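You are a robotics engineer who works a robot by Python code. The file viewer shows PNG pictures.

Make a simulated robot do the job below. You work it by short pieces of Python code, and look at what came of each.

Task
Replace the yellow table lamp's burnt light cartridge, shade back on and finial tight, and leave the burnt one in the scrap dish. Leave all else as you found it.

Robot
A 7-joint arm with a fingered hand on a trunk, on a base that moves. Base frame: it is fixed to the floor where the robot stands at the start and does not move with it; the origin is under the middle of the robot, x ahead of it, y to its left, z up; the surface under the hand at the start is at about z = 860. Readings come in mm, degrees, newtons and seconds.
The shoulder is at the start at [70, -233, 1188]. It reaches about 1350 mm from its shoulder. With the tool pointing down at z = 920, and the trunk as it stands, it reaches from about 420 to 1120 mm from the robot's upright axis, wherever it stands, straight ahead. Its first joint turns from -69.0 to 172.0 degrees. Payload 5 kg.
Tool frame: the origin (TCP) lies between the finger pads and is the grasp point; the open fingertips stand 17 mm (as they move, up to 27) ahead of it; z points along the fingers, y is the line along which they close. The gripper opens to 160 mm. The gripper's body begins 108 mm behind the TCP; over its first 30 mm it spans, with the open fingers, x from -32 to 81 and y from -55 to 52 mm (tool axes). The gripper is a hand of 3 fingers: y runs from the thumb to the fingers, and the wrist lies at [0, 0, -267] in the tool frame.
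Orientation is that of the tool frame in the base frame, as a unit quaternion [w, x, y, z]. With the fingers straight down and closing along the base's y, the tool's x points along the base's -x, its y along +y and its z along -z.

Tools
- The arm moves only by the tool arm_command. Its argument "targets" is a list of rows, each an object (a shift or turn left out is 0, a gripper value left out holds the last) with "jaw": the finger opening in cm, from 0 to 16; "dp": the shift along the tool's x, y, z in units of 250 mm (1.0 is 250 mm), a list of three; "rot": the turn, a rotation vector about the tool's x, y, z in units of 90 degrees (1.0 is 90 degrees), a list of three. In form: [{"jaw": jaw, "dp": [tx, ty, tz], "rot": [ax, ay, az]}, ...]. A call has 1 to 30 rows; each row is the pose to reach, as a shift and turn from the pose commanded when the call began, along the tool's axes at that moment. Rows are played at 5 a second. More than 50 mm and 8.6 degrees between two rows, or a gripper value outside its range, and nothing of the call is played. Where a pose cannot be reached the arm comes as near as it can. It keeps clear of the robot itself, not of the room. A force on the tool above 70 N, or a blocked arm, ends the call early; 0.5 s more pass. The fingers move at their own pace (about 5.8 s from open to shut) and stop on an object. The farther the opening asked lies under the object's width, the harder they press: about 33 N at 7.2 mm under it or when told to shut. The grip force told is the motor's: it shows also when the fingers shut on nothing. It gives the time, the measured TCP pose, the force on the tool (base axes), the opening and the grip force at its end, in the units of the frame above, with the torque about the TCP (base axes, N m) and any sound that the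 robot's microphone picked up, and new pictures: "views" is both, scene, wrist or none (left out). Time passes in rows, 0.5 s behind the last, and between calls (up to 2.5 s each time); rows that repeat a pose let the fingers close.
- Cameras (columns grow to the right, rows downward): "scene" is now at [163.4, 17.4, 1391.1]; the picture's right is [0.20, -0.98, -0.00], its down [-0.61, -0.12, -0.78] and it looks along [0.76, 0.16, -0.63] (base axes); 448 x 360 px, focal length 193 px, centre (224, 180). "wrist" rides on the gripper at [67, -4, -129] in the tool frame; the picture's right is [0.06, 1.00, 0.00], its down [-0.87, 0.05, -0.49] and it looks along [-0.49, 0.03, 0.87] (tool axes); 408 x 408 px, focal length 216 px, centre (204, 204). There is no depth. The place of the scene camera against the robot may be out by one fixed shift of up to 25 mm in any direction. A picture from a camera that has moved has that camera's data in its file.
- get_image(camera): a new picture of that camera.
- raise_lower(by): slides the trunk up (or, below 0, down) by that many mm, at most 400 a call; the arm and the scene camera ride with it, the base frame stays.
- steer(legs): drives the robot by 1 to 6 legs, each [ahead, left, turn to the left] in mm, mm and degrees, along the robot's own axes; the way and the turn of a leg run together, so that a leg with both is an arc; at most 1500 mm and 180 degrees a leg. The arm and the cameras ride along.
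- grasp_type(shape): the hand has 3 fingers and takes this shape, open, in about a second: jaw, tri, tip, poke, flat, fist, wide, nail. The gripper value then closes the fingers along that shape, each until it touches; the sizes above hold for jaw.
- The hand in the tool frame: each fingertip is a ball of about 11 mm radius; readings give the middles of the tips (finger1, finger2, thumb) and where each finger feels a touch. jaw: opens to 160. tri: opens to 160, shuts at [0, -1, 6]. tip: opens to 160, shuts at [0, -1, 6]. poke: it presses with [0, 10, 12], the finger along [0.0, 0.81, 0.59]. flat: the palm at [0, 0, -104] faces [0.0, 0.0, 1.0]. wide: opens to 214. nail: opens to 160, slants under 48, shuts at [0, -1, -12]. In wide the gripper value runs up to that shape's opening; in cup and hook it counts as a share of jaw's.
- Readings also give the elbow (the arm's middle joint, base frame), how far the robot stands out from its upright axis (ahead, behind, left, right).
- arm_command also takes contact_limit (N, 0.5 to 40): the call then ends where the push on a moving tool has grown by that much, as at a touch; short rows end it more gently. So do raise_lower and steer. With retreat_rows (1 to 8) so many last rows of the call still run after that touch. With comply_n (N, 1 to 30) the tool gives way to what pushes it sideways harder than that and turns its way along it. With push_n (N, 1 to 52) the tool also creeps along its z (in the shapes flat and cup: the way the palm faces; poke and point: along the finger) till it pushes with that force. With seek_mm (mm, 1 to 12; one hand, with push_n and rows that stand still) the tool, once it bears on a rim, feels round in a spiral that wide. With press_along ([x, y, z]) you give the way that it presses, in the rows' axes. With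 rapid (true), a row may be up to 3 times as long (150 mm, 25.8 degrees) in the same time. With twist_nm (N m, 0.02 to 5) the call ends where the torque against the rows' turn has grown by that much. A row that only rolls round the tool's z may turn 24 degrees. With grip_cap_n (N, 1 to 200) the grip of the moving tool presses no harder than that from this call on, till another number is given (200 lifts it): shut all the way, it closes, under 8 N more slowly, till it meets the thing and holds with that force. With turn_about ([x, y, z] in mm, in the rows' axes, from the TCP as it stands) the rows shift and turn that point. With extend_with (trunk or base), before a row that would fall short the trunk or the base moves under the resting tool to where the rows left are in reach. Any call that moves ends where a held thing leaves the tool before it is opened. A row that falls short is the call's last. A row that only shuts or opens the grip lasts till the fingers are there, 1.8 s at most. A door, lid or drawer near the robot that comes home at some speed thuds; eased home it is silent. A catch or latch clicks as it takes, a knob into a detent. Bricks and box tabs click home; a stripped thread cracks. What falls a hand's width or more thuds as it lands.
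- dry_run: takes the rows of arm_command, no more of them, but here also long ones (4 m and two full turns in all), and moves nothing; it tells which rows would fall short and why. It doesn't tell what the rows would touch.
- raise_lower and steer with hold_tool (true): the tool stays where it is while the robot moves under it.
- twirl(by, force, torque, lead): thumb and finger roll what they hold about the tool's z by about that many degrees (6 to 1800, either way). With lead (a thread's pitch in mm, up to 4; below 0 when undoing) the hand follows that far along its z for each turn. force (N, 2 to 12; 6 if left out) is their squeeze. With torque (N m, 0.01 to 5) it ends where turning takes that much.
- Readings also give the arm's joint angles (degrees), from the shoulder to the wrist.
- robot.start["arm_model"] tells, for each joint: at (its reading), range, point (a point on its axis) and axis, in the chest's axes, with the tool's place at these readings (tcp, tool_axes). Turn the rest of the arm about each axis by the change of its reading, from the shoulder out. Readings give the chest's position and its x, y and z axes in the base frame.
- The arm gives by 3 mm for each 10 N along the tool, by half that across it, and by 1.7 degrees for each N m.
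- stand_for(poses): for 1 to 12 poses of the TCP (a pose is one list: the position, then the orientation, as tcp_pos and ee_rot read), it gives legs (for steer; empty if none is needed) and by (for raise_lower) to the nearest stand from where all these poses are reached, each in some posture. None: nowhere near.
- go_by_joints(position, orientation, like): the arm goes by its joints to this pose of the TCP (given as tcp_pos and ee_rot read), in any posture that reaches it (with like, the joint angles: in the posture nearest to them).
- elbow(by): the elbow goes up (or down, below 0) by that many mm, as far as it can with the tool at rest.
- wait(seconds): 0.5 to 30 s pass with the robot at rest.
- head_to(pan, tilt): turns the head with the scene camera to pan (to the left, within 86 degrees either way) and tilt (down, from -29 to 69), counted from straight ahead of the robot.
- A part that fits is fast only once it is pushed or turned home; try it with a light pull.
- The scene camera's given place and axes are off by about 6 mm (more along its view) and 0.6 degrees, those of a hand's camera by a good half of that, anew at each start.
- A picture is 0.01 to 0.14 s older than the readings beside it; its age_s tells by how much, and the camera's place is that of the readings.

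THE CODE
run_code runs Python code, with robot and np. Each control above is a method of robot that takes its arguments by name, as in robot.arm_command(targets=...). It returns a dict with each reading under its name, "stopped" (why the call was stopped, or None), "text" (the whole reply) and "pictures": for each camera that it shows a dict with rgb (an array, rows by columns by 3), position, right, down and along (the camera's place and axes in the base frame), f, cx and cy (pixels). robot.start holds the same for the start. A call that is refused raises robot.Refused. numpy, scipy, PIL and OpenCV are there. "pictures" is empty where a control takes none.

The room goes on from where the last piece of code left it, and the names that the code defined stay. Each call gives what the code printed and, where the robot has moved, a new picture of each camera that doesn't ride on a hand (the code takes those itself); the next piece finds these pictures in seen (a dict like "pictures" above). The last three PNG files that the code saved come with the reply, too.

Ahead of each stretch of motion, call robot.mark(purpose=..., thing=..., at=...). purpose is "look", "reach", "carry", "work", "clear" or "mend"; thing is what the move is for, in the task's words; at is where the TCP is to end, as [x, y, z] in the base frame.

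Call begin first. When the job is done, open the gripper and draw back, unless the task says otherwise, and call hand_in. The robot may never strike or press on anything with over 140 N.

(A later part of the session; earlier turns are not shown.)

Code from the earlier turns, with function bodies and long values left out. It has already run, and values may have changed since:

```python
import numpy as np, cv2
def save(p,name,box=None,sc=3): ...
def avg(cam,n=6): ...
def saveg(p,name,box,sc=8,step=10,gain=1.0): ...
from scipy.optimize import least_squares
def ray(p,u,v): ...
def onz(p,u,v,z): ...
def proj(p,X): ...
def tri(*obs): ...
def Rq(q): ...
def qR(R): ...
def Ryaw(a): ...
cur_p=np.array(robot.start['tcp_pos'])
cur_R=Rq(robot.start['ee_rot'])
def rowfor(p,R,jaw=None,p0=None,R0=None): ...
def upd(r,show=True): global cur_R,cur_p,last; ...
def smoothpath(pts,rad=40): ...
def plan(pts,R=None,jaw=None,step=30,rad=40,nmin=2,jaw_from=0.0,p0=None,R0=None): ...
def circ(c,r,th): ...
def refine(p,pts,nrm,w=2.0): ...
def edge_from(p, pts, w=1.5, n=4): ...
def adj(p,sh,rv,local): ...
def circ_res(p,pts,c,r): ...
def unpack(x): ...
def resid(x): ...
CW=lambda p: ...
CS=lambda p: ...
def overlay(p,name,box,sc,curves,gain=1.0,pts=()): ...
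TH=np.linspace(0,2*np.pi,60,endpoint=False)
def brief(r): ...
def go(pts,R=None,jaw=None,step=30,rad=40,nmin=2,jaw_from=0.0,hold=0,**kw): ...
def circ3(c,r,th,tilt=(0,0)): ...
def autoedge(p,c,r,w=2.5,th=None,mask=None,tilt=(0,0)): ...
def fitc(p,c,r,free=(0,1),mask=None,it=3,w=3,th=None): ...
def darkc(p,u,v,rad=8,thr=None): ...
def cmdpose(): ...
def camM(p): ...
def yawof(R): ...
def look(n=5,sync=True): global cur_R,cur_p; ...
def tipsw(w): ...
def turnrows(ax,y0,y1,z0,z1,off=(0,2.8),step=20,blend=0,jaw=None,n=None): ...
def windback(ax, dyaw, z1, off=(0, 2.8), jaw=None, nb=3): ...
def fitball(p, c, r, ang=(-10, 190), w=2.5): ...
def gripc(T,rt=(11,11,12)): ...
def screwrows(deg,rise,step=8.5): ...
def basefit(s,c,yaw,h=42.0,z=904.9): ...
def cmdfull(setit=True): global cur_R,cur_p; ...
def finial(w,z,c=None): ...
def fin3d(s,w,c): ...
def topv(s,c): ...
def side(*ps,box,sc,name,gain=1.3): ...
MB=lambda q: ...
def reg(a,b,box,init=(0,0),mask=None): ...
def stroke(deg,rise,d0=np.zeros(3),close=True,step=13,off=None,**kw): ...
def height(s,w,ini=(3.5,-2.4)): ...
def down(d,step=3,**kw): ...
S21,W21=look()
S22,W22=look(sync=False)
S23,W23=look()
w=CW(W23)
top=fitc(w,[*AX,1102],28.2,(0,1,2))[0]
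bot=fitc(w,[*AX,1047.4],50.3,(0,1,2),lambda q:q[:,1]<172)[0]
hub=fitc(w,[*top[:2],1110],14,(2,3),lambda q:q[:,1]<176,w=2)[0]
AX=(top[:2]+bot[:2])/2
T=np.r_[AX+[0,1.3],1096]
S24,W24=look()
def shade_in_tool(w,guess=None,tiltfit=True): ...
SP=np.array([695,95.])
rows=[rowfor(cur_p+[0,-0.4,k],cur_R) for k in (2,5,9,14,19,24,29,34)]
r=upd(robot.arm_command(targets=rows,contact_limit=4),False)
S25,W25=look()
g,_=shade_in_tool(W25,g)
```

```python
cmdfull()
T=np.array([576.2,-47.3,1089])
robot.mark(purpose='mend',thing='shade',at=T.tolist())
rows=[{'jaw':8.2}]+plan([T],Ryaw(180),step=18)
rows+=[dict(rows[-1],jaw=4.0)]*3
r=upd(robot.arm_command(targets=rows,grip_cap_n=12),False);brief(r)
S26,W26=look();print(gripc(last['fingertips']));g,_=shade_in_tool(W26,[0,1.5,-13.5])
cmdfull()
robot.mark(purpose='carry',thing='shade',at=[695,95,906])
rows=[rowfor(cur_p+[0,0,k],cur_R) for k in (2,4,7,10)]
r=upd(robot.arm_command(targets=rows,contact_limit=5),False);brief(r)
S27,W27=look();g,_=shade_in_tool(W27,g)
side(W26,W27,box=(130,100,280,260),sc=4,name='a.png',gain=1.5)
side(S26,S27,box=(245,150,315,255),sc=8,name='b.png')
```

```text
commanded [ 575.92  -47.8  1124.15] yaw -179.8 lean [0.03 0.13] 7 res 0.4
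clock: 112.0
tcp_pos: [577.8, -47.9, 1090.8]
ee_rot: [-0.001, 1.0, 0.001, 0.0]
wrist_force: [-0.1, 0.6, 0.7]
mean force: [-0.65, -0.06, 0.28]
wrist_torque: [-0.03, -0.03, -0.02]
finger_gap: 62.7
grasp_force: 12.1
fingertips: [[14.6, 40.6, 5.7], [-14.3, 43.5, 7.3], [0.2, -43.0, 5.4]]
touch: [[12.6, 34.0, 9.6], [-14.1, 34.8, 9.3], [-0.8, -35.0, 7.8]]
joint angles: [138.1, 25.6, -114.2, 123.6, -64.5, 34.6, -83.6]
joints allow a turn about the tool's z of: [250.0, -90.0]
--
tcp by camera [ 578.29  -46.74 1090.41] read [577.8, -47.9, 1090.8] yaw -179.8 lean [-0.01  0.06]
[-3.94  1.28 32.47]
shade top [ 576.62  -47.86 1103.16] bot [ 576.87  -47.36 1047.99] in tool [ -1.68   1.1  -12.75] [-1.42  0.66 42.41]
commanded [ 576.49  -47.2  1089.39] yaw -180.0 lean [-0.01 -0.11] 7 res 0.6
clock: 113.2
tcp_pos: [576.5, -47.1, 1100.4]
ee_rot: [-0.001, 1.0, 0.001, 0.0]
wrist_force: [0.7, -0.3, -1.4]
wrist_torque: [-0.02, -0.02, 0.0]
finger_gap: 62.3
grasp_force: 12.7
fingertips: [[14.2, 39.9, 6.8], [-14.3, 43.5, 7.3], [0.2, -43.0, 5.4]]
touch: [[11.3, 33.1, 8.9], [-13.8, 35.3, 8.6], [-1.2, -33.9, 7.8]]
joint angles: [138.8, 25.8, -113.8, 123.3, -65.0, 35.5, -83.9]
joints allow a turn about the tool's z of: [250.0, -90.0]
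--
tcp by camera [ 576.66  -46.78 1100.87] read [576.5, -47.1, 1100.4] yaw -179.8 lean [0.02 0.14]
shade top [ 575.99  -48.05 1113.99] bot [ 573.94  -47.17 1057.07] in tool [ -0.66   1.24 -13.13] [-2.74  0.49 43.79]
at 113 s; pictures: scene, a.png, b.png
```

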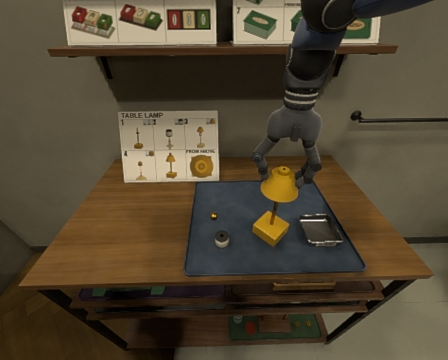

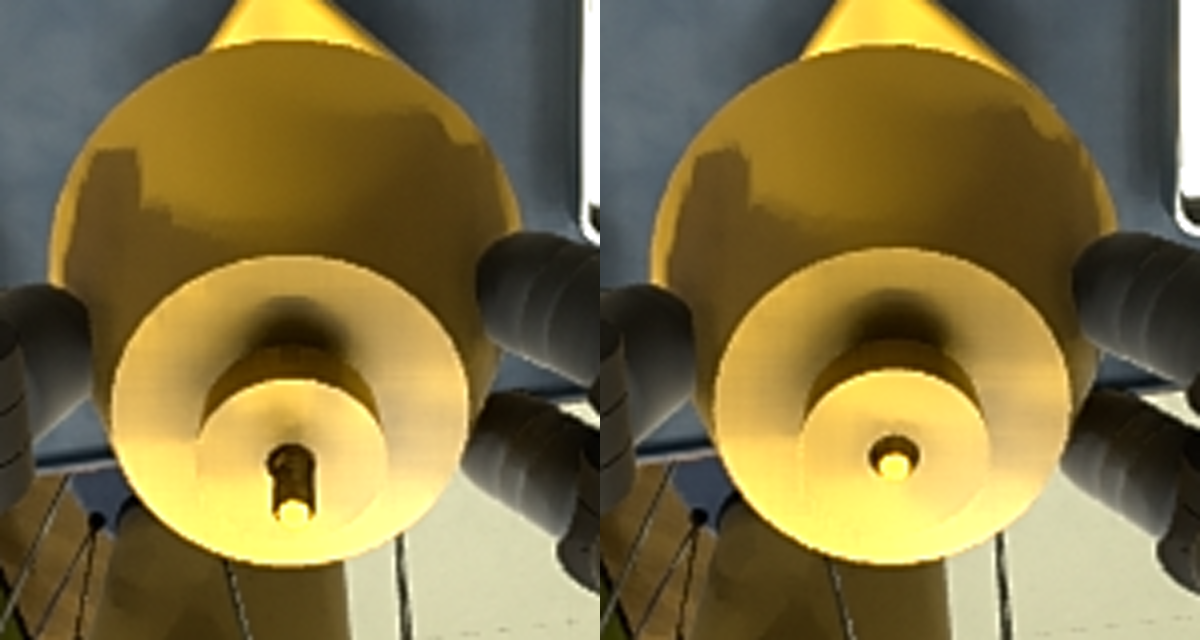

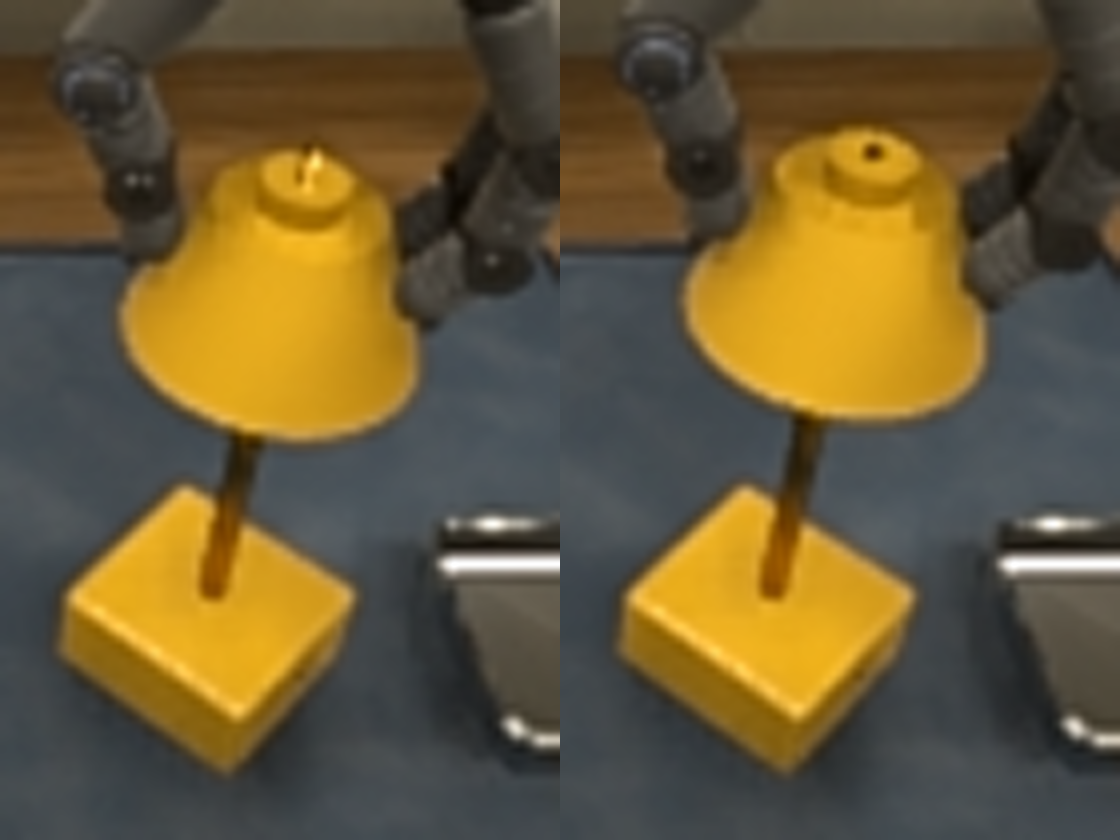

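```python
r=upd(robot.wait(seconds=1.0),False);brief(r)
S28,W28=look();g,_=shade_in_tool(W28,g)
side(W27,W28,box=(130,100,280,260),sc=4,name='a.png',gain=1.5)
```

```text
clock: 114.2
tcp_pos: [576.6, -47.1, 1100.0]
ee_rot: [-0.001, 1.0, 0.001, 0.0]
wrist_force: [0.1, 0.4, -1.0]
mean force: [0.48, 0.2, -0.49]
wrist_torque: [-0.01, -0.01, -0.03]
finger_gap: 62.3
grasp_force: 11.9
fingertips: [[14.2, 39.9, 6.8], [-14.1, 43.6, 5.6], [0.2, -43.0, 5.4]]
touch: [[12.0, 33.8, 8.3], [-13.5, 34.5, 8.4], [-0.4, -33.6, 8.2]]
joint angles: [138.8, 25.7, -113.8, 123.3, -65.0, 35.6, -83.9]
--
tcp by camera [ 576.72  -46.87 1100.44] read [576.6, -47.1, 1100.0] yaw -179.8 lean [-0.04  0.1 ]
shade top [ 576.06  -48.15 1113.59] bot [ 573.94  -47.29 1056.47] in tool [ -0.67   1.25 -13.15] [-2.75  0.49 43.97]
at 114 s; pictures: scene, a.png
```

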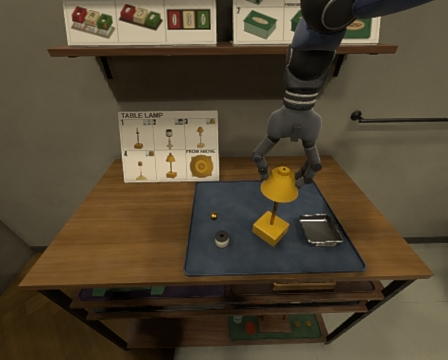

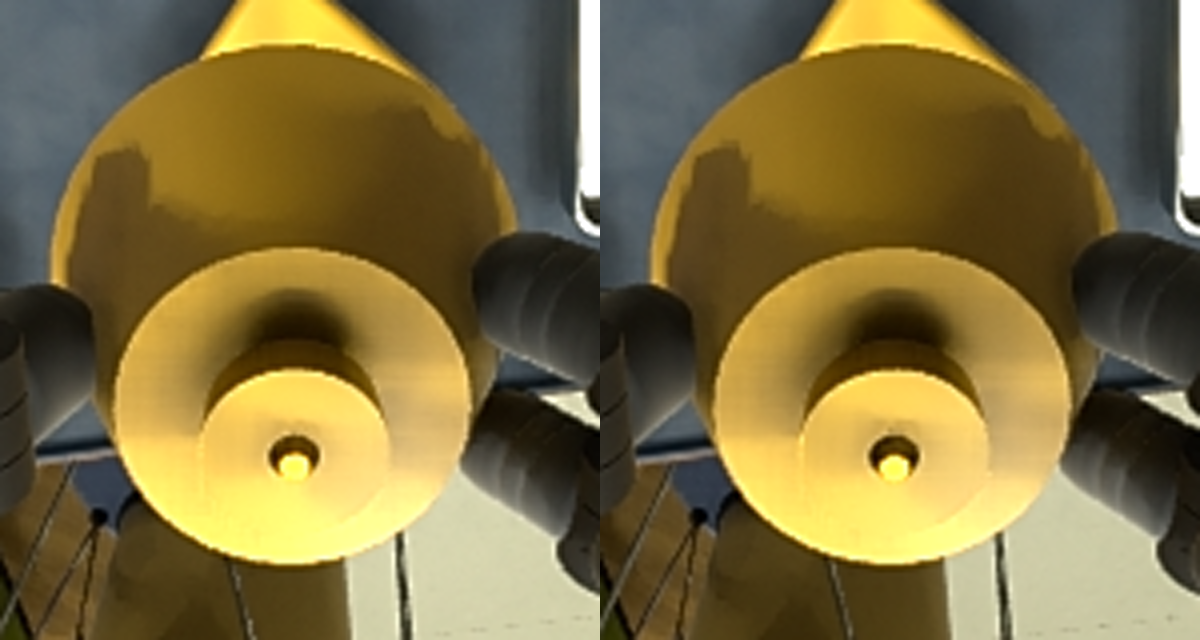

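```python
cmdfull()
rows=[rowfor(cur_p+[0,0,k],cur_R) for k in (4,9,14,19,24)]
r=upd(robot.arm_command(targets=rows,contact_limit=5),False);brief(r)
S29,W29=look(3);g2,b2=shade_in_tool(W29,g)
if not r['stopped'] and np.linalg.norm(g2-g)<1.5 and abs(b2[0]-g2[0])<4.5:
    cmdfull()
    go([[576.5,-47,1205],[690,90,1195],[*SP,1010],[*SP,925]],Ryaw(180),step=28,rad=45)
    S30,W30=look();g,_=shade_in_tool(W30,g)
    save(W30,'b.png',None,2.5)
    saveg(S30,'c.png',(200,140,320,255),9,gain=1.3)
side(W28,W29,box=(130,100,280,260),sc=4,name='a.png',gain=1.5)
```

```text
commanded [ 576.53  -46.92 1099.52] yaw -179.9 lean [-0.01 -0.11] 7 res 0.3
clock: 115.7
tcp_pos: [577.9, -47.8, 1124.1]
ee_rot: [-0.001, 1.0, 0.001, 0.0]
wrist_force: [-0.7, 0.4, -0.5]
wrist_torque: [-0.01, -0.03, 0.02]
finger_gap: 41.6
grasp_force: 0.0
fingertips: [[15.3, 30.0, 5.8], [-15.5, 30.8, 5.8], [-0.5, -32.0, 4.1]]
joint angles: [140.7, 25.8, -113.7, 122.2, -65.6, 38.1, -85.1]
joints allow a turn about the tool's z of: [260.0, -90.0]
stopped in row 5: the held thing left the tool; the commanded pose is now the measured one
--
tcp by camera [ 577.67  -48.25 1123.71] read [577.9, -47.8, 1124.1] yaw -179.8 lean [0.07 0.09]
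shade top [ 578.09  -50.47 1138.62] bot [ 576.4   -49.13 1046.8 ] in tool [  0.44   2.2  -14.91] [-1.36  1.   76.91]
at 116 s; pictures: scene, a.png
```

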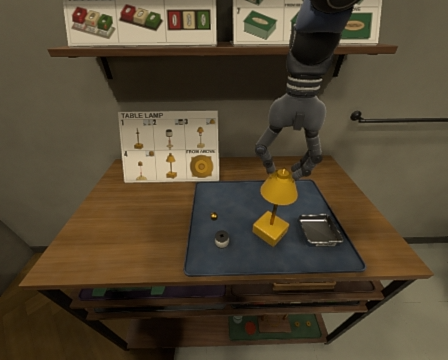

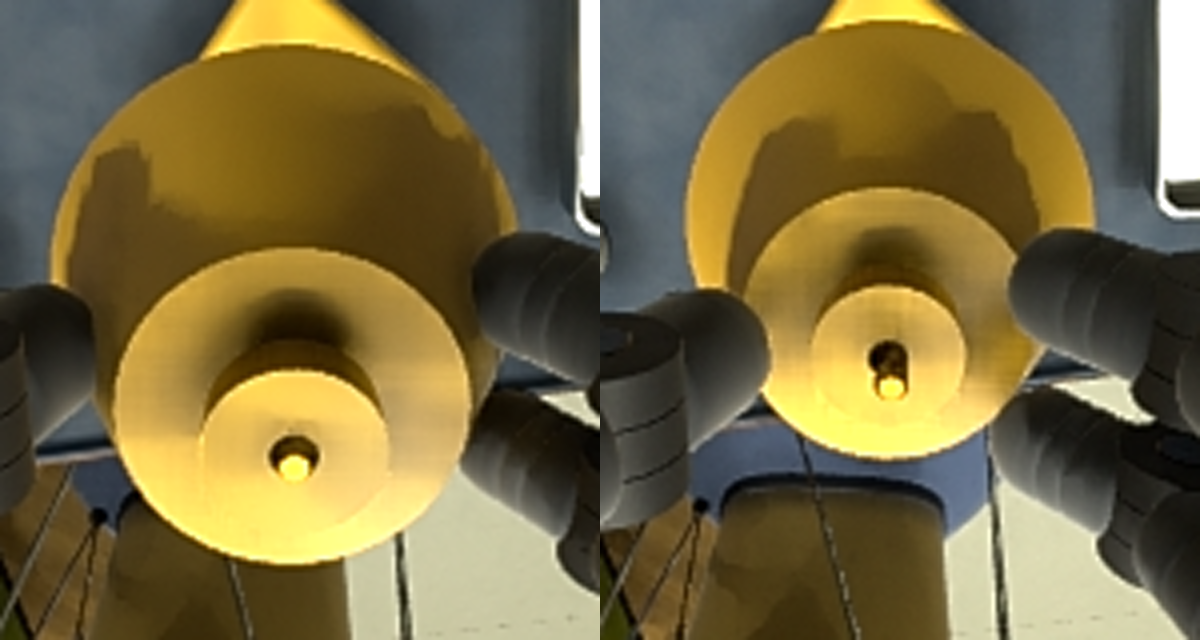

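```python
g,_=shade_in_tool(W29,[-1.3,1,21.5]);print(basefit(S29,AX,54))
cmdfull()
T=np.array([576.3,-46.1,1122.5])
robot.mark(purpose='mend',thing='shade',at=[576.3,-46.1,1119])
rows=plan([T],Ryaw(180),jaw=2.8)
rows+=[rowfor(T-[0,0,k],Ryaw(180)) for k in (1.5,3,4.5,6,7.5)]
r=upd(robot.arm_command(targets=rows,contact_limit=3),False);brief(r)
S31,W31=look();g,_=shade_in_tool(W31,[0,2.8,17]);cmdfull()
side(W29,W31,box=(130,100,280,260),sc=4,name='a.png',gain=1.5)
overlay(CS(S31),'b.png',(255,150,315,200),18,[circ([*AX,z],r,TH) for z,r in((1102.5,28.2),(1112.5,14))],1.4,tipsw(W31))
```

```text
shade top [ 576.42  -48.96 1102.3 ] bot [ 576.4   -49.14 1046.83] in tool [-1.28  0.73 21.41] [-1.36  1.01 76.88]
[577.21 -48.26  55.18]
commanded [ 577.61  -47.83 1124.11] yaw -179.8 lean [0.03 0.13] 7 res 0.5
clock: 117.2
tcp_pos: [576.5, -46.8, 1120.4]
ee_rot: [-0.001, 1.0, 0.001, 0.0]
wrist_force: [-0.5, 1.4, 2.6]
wrist_torque: [-0.04, 0.01, 0.01]
finger_gap: 26.9
grasp_force: 0.0
fingertips: [[15.7, 24.6, 5.6], [-14.8, 23.9, 6.4], [-0.4, -26.6, 4.8]]
touch: [[15.7, 22.3, 19.8], [-11.8, 22.2, 18.8], -]
joint angles: [140.5, 25.7, -113.6, 122.4, -65.5, 37.8, -84.7]
joints allow a turn about the tool's z of: [260.0, -90.0]
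stopped in row 5: the force on the tool changed by as much as was asked; the commanded pose now lies on the row's line, as far along as the tool got
--
tcp by camera [ 577.29  -47.11 1121.55] read [576.5, -46.8, 1120.4] yaw -179.7 lean [0.12 0.13]
shade top [ 577.78  -50.18 1102.4 ] bot [ 578.32  -48.82 1047.87] in tool [ 0.43  3.12 19.14] [ 0.86  1.89 73.67]
commanded [ 575.75  -46.13 1120.39] yaw -180.0 lean [ 0.09 -0.07] 7 res 0.5
at 117 s; pictures: scene, a.png, b.png
```

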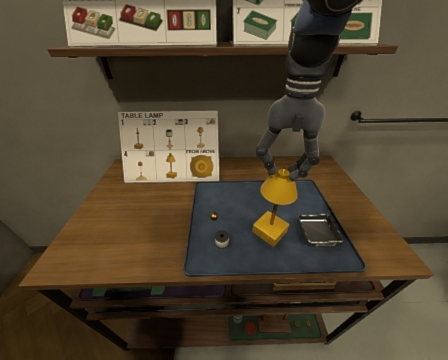

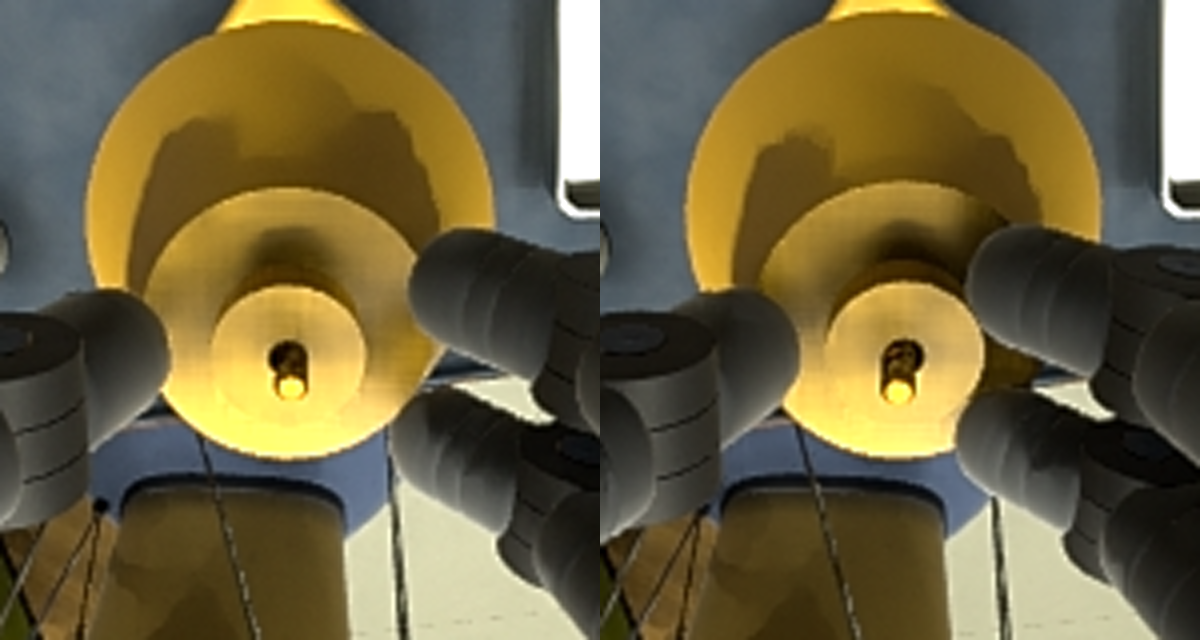

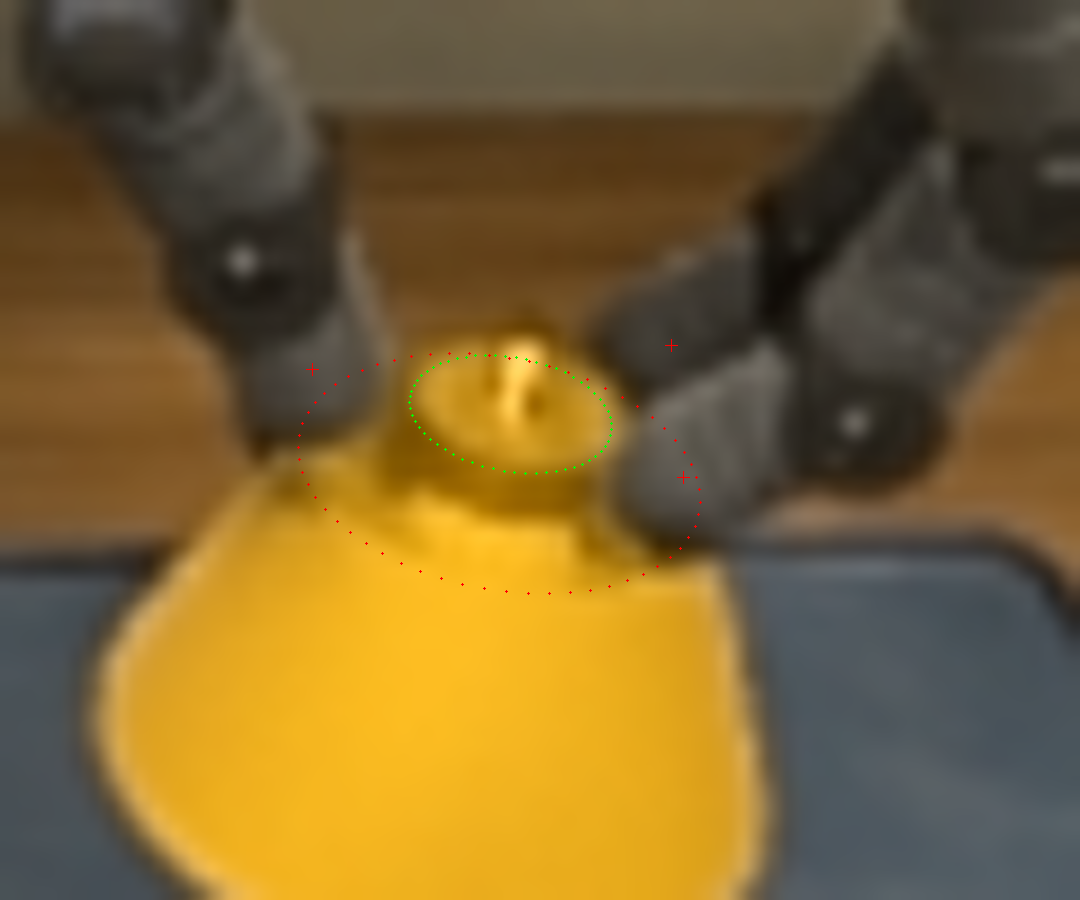

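```python
robot.mark(purpose='mend',thing='shade',at=[576.3,-46.1,1103])
r=upd(robot.arm_command(targets=[rowfor(cur_p+[0,0,6],cur_R)]),False)
r=upd(robot.grasp_type(shape='nail'),False);brief(r)
cmdfull()
T=np.array([576.3,-46.1,1124])
rows=plan([T],Ryaw(180),jaw=3.2);rows+=[rows[-1]]
r=upd(robot.arm_command(targets=rows),False);brief(r)
S32,W32=look();g,_=shade_in_tool(W32,[0,2.8,21.5])
side(W31,W32,box=(110,100,300,290),sc=3,name='a.png',gain=1.5)
overlay(CS(S32),'b.png',(245,130,325,200),14,[circ([*AX,z],r,TH) for z,r in((1102.5,28.2),(1112.5,14))],1.4,tipsw(W32))
```

```text
clock: 118.8
tcp_pos: [576.7, -45.4, 1125.6]
ee_rot: [-0.001, 1.0, 0.001, 0.0]
wrist_force: [0.3, 0.8, 0.3]
wrist_torque: [-0.01, 0.04, 0.02]
finger_gap: 159.3
grasp_force: 0.1
fingertips: [[14.9, 88.0, 8.0], [-14.7, 86.2, 8.0], [0.3, -89.3, 5.8]]
joint angles: [140.7, 25.6, -113.4, 122.0, -65.8, 38.2, -85.0]
--
commanded [ 575.67  -46.13 1126.65] yaw -180.0 lean [ 0.02 -0.07] 7 res 0.5
clock: 119.9
tcp_pos: [576.7, -45.7, 1123.1]
ee_rot: [-0.001, 1.0, 0.001, 0.0]
wrist_force: [0.8, -0.6, 0.0]
wrist_torque: [-0.03, 0.02, -0.02]
finger_gap: 105.5
grasp_force: 0.0
fingertips: [[15.5, 60.1, 6.0], [-14.8, 56.3, 6.8], [-0.8, -67.0, 4.8]]
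joint angles: [140.5, 25.6, -113.5, 122.0, -65.7, 38.0, -84.9]
joints allow a turn about the tool's z of: [260.0, -90.0]
--
tcp by camera [ 577.09  -46.21 1124.21] read [576.7, -45.7, 1123.1] yaw -179.9 lean [-0.1   0.07]
shade top [ 576.6   -50.15 1103.25] bot [ 576.5   -50.35 1047.57] in tool [-0.46  3.96 20.95] [-0.47  4.24 76.63]
at 121 s; pictures: scene, a.png, b.png
```

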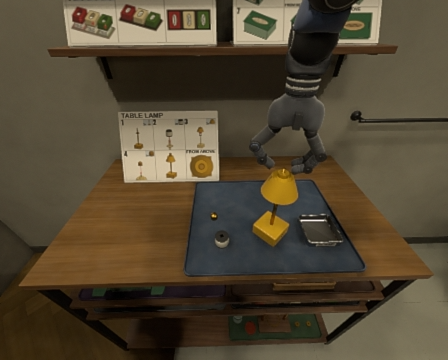

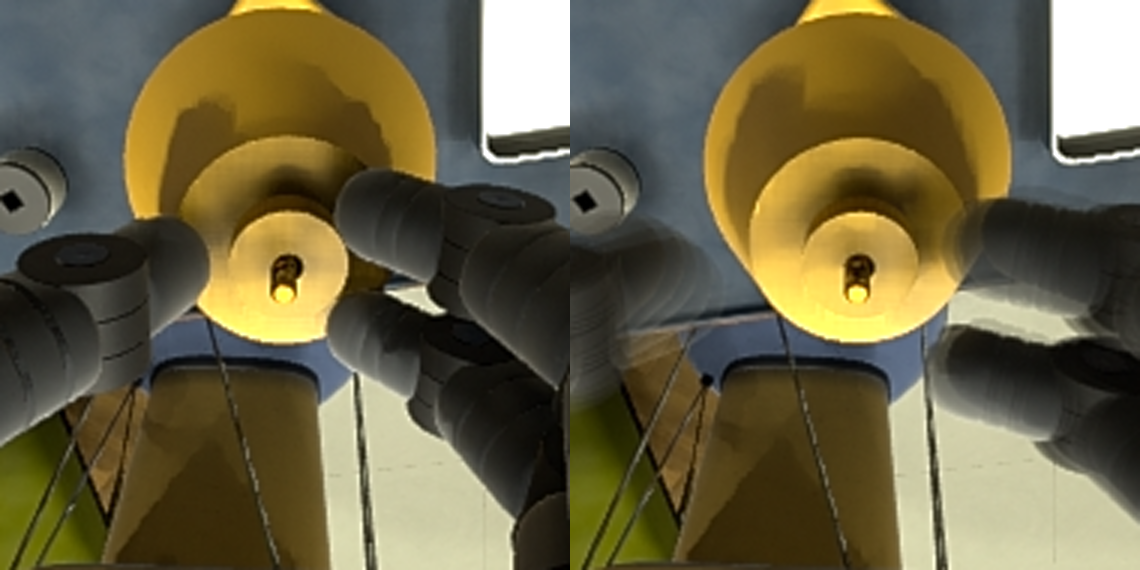

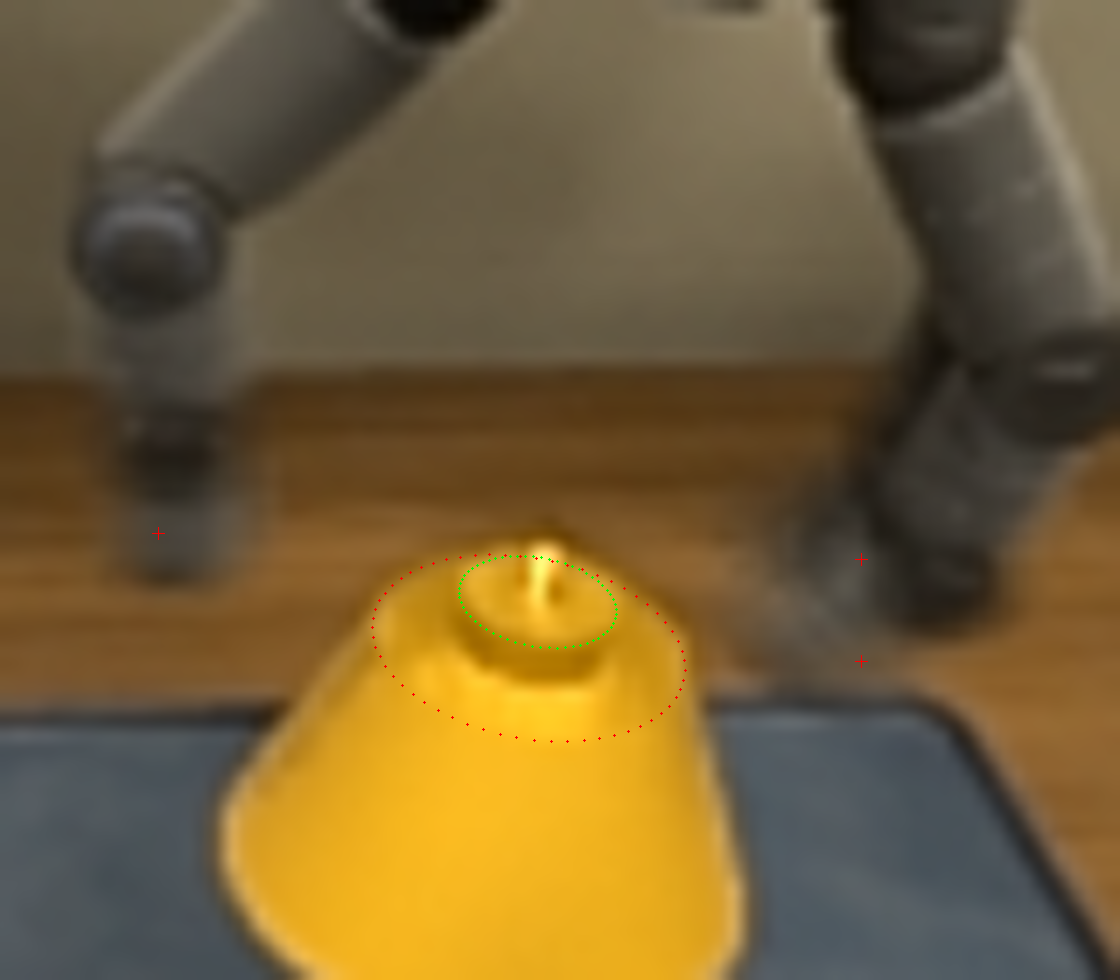

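```python
S32,W32=look()
side(W31,W32,box=(110,100,300,290),sc=3,name='c.png',gain=1.5)
cmdfull()
T=np.array([576.2,-46.6,1110])
rows=plan([T],Ryaw(180),step=8)
rows+=[rowfor(T-[0,0,k],Ryaw(180),jaw=2.9) for k in np.arange(2,15,2)]
r=upd(robot.arm_command(targets=rows,contact_limit=3),False);brief(r)
S33,W33=look();g,_=shade_in_tool(W33,[0,2.8,W33['tcp'][2]-1102.5]);cmdfull()
side(W32,W33,box=(130,100,280,260),sc=4,name='a.png',gain=1.5)
overlay(CS(S33),'b.png',(255,150,315,200),18,[circ([*AX,z],r,TH) for z,r in((1102.5,28.2),(1112.5,14))],1.4,tipsw(W33))
```

```text
tcp by camera [ 577.09  -46.21 1124.21] read [576.7, -45.7, 1123.1] yaw -179.9 lean [-0.1   0.08]
commanded [ 576.69  -37.63 1141.41] yaw -179.9 lean [-0.12 -0.07] 7 res 0.4
clock: 123.0
tcp_pos: [578.7, -51.7, 1101.3]
ee_rot: [-0.001, 1.0, 0.001, 0.0]
wrist_force: [0.1, -0.4, 1.9]
wrist_torque: [0.0, 0.0, 0.01]
finger_gap: 32.2
grasp_force: 0.0
fingertips: [[15.0, 25.5, -12.2], [-15.4, 25.7, -12.2], [-0.1, -27.9, -13.0]]
touch: [[10.1, 20.5, -0.9], -, [-0.1, -27.8, -2.2]]
joint angles: [138.9, 26.3, -113.9, 123.4, -65.4, 35.6, -84.5]
joints allow a turn about the tool's z of: [250.0, -90.0]
stopped in row 6: the force on the tool changed by as much as was asked; the commanded pose now lies on the row's line, as far along as the tool got
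--
tcp by camera [ 577.84  -53.33 1100.78] read [578.7, -51.7, 1101.3] yaw -179.8 lean [0.1  0.01]
shade top [ 576.8   -55.72 1101.1 ] bot [ 575.64  -56.77 1046.43] in tool [-1.04  2.39 -0.31] [-2.3   3.44 54.35]
commanded [ 576.32  -52.63 1101.11] yaw 179.9 lean [0.09 0.09] 7 res 0.5
at 123 s; pictures: scene, c.png, a.png, b.png
```

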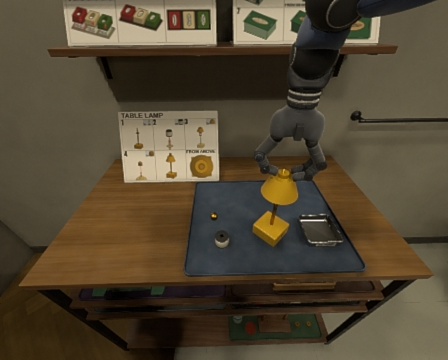

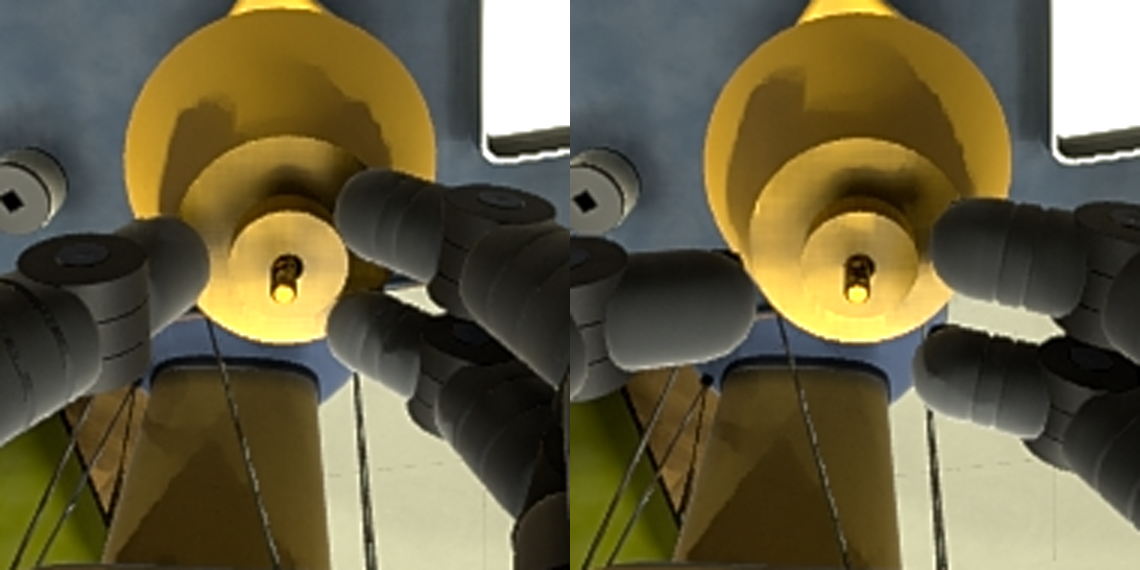

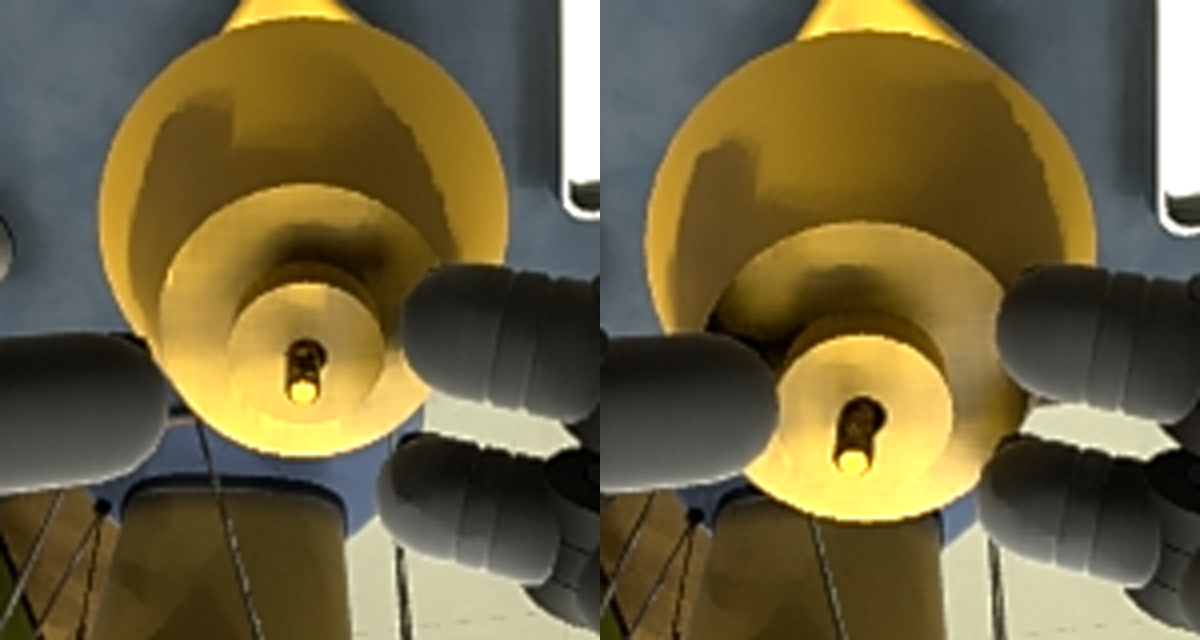

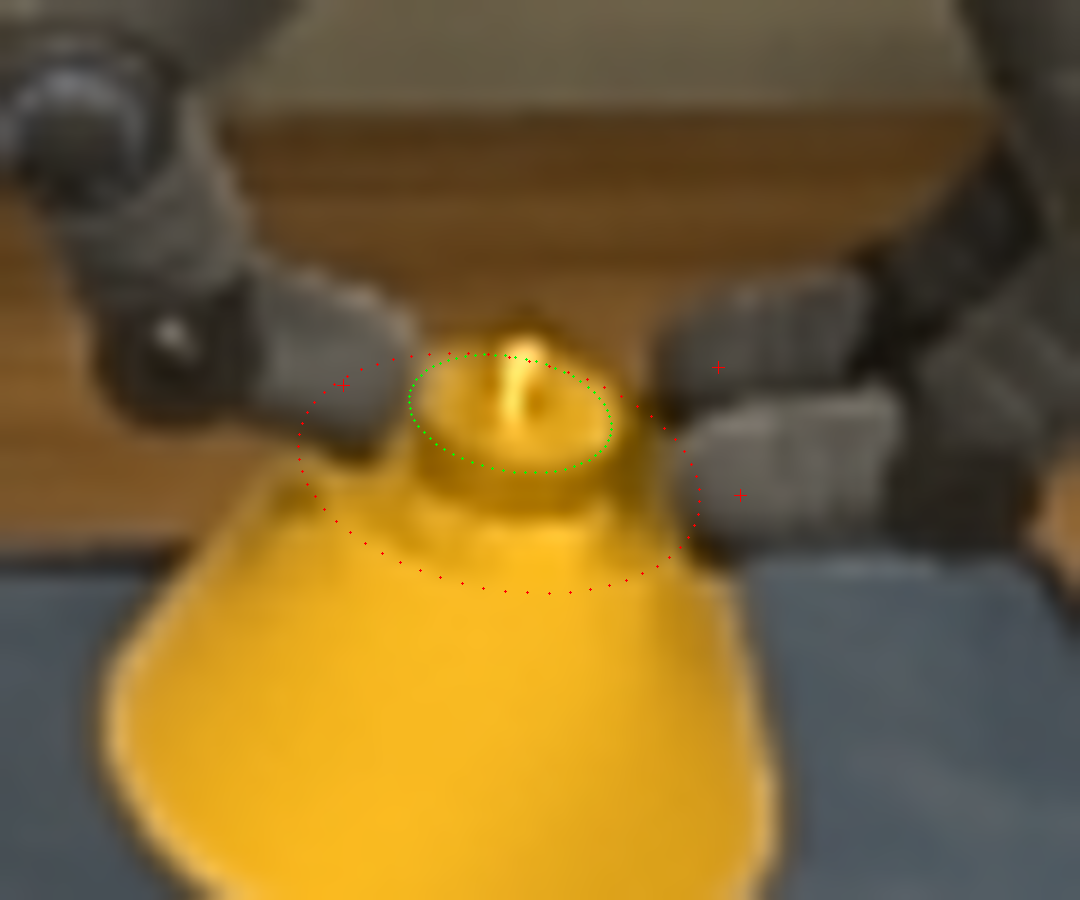

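```python
_cmdfull=cmdfull
def cmdfull():
    p,R=_cmdfull();assert np.linalg.norm(p-np.array(last['tcp_pos']))<5,'commanded pose doubtful';return p,R
g,_=shade_in_tool(W33,[-1,-3.5,-1.5])
cmdfull()
T=np.array([576.0,-46.5,1101.0])
robot.mark(purpose='mend',thing='shade',at=T.tolist())
rows=[rowfor(cur_p+[0,1,2],cur_R),rowfor(T+[0,-1.5,2.5],cur_R),rowfor(T+[0,0,1.5],cur_R),rowfor(T,cur_R)]
r=upd(robot.arm_command(targets=rows),False);brief(r)
r=upd(robot.arm_command(targets=[{'jaw':0.5}]*4,grip_cap_n=12,push_n=3),False);brief(r)
S34,W34=look();g,_=shade_in_tool(W34,[0,2.8,W34['tcp'][2]-1102.5]);cmdfull();print(gripc(last['fingertips']))
side(W33,W34,box=(130,100,280,260),sc=4,name='a.png',gain=1.5)
overlay(CS(S34),'b.png',(255,150,315,200),18,[circ([*AX,z],r,TH) for z,r in((1102.5,28.2),(1112.5,14))],1.4,tipsw(W34))
```

```text
shade top [ 577.11  -50.17 1102.15] bot [ 576.52  -50.16 1046.19] in tool [-0.72 -3.16 -1.37] [-1.4  -3.16 54.6 ]
commanded [ 576.32  -52.63 1101.11] yaw 179.9 lean [0.09 0.09] 7 res 0.5
clock: 124.1
tcp_pos: [576.2, -47.5, 1103.0]
ee_rot: [-0.001, 1.0, 0.001, 0.0]
wrist_force: [0.5, -0.5, 0.3]
wrist_torque: [-0.02, 0.02, 0.06]
finger_gap: 32.1
grasp_force: 0.0
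fingertips: [[15.0, 25.5, -12.2], [-15.4, 25.7, -12.2], [-0.1, -27.9, -13.0]]
joint angles: [138.8, 25.9, -113.5, 123.4, -65.4, 35.8, -84.0]
joints allow a turn about the tool's z of: [250.0, -90.0]
--
clock: 126.3
tcp_pos: [576.3, -47.2, 1102.5]
ee_rot: [0.0, 1.0, 0.001, 0.0]
wrist_force: [0.4, 0.0, 3.1]
mean force: [0.07, -0.61, 3.37]
wrist_torque: [-0.02, -0.03, -0.03]
finger_gap: 15.9
grasp_force: 11.9
fingertips: [[14.9, 16.8, -10.7], [-15.9, 17.6, -12.0], [0.5, -21.5, -14.1]]
touch: [[8.5, 11.4, -4.7], [-9.8, 9.7, -5.6], [-1.4, -12.6, -11.5]]
joint angles: [138.7, 25.9, -113.5, 123.4, -65.4, 35.7, -84.0]
joints allow a turn about the tool's z of: [250.0, -90.0]
--
tcp by camera [ 575.26  -48.58 1103.32] read [576.3, -47.2, 1102.5] yaw -179.8 lean [ 0.07 -0.02]
shade top [ 576.36  -49.78 1104.71] bot [ 575.5   -46.78 1049.23] in tool [ 1.1   1.2  -1.38] [ 0.18 -1.82 54.09]
commanded [ 576.17  -47.9  1101.35] yaw 179.9 lean [0.09 0.05] 7 res 0.5
[-0.91  1.47 11.02]
at 126 s; pictures: scene, a.png, b.png
```

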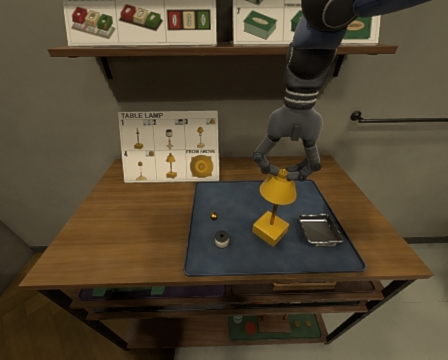

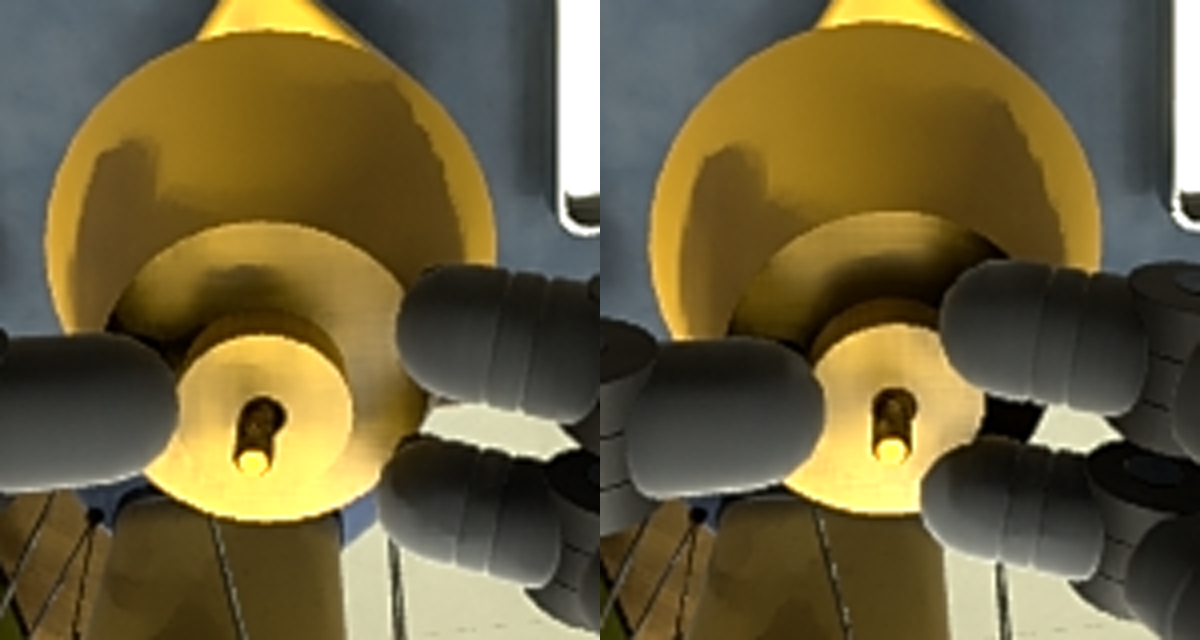

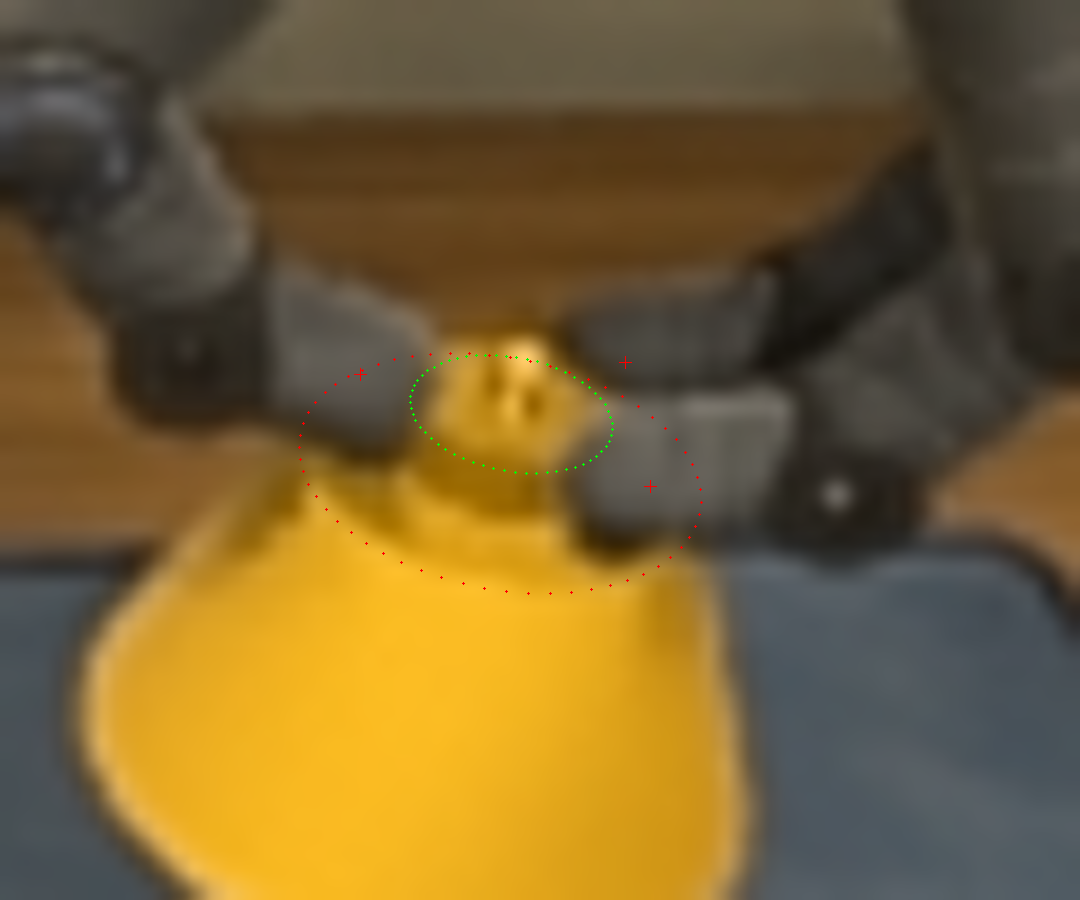

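```python
def fingermask(w,p,margin=2.5):
    T=w['tips'];caps=[]
    for t,sg,r in zip(T,(1,1,-1),(11,11,12)):
        for k in range(0,45,3):
            X=w['tcp']+w['R'].apply(t+[0,sg*k,-k*(0.25 if t[2]<-5 else 1.0)]);caps.append((proj(p,X),(r+k*0.05)*p['f']/((X-p['position'])@p['along'])+margin))
    return lambda q:np.all([np.linalg.norm(q-c,axis=1)>r for c,r in caps],0)
def plane_res(p,e,c,r,tilt):
    n=np.r_[tilt,1.];n/=np.linalg.norm(n);o=p['position']
    d=p['along']+np.outer((e[:,0]-p['cx'])/p['f'],p['right'])+np.outer((e[:,1]-p['cy'])/p['f'],p['down'])
    X=o+d*(((c-o)@n)/(d@n))[:,None];return (np.linalg.norm(X-c,axis=1)-r)*p['f']/np.linalg.norm(c-o)
def fitrigid(w,g,model,name=None,box=(130,100,280,260),ws=(4,2.5,1.6,1.6),tilt0=(0,0),extra=()):
    p=CW(w);fm=fingermask(w,p);x=np.r_[w['tcp']+w['R'].apply(g),tilt0]
    dc=p['position'][:2]-x[:2];a0=np.arctan2(dc[1],dc[0])
    cen=lambda x,h:x[:3]+h*np.r_[x[3:],1]/np.linalg.norm(np.r_[x[3:],1])
    for wd in ws:
        es=[autoedge(p,cen(x,h),r,wd,a0+np.radians(np.linspace(-ha,ha,50)),fm,x[3:]) for h,r,ha in model]
        f=lambda x:np.concatenate([plane_res(p,e,cen(x,m[0]),m[1],x[3:]) for e,m in zip(es,model) if len(e)])
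        s=least_squares(f,x,loss='cauchy',f_scale=0.3,x_scale=[1,1,1,.02,.02]);x=s.x
    t=w['R'].inv().apply(x[:3]-w['tcp']);n=w['R'].inv().apply(np.r_[x[3:],1]);n/=np.linalg.norm(n)
    print('fit',x[:3],'lean deg',np.degrees(x[3:]),'in tool',t,'axis in tool deg',np.degrees(n[:2]),'med %.2f'%np.median(np.abs(s.fun)),[len(e) for e in es])
    if name: overlay(p,name,box,6,[circ3(cen(x,h),r,TH,x[3:]) for h,r,_ in model]+list(extra),1.4)
    return t,n
SHM=[(0,13.9,100),(-10,28.2,180),(-65,50.3,105)]
for w,g in ((W23,[1,1,32]),(W24,[-1,1.6,-16]),(W26,[-1.6,1,-23]),(W28,[-.5,1.2,-23]),(W33,[-1,-3,-11])): fitrigid(w,g,SHM)
sh_t,sh_n=fitrigid(W34,[1,1.8,-10.5],SHM,'a.png',tilt0=(0.015,-0.05))
print(fitc(CS(S34),[576,-47,1048],50.3,(0,1),lambda q:(q[:,1]>191))[:3],fitc(CS(S33),[576,-50,1047.4],50.3,(0,1),lambda q:(q[:,1]>191))[:3])
```

```text
fit [ 577.    -48.8  1113.04] lean deg [-0.02  0.03] in tool [ 0.78  1.28 32.18] axis in tool deg [-0.06 -0.23] med 0.10 [49, 48, 49]
fit [ 576.55  -48.79 1112.3 ] lean deg [0.12 0.  ] in tool [ -1.46   1.67 -16.05] axis in tool deg [ 0.07 -0.09] med 0.10 [49, 43, 36]
fit [ 576.47  -48.04 1113.15] lean deg [-0.35 -0.63] in tool [ -1.83   1.26 -22.74] axis in tool deg [-0.36  0.57] med 0.14 [50, 45, 37]
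fit [ 575.78  -48.63 1122.5 ] lean deg [ 1.58 -1.13] in tool [ -0.96   1.72 -22.06] axis in tool deg [1.53 1.03] med 0.13 [50, 46, 35]
fit [ 577.02  -50.27 1111.8 ] lean deg [ 0.44 -0.09] in tool [ -0.79  -3.06 -11.02] axis in tool deg [0.54 0.08] med 0.17 [41, 28, 43]
fit [ 576.15  -50.05 1113.87] lean deg [ 0.58 -2.76] in tool [  0.89   1.48 -10.54] axis in tool deg [0.64 2.78] med 0.10 [20, 22, 44]
(array([ 576.27,  -46.43, 1048.  ,   50.3 ]), 37, 0.23435470814393403) (array([ 576.48,  -49.62, 1047.4 ,   50.3 ]), 37, 0.08292362040156345)
at 126 s; pictures: a.png
```

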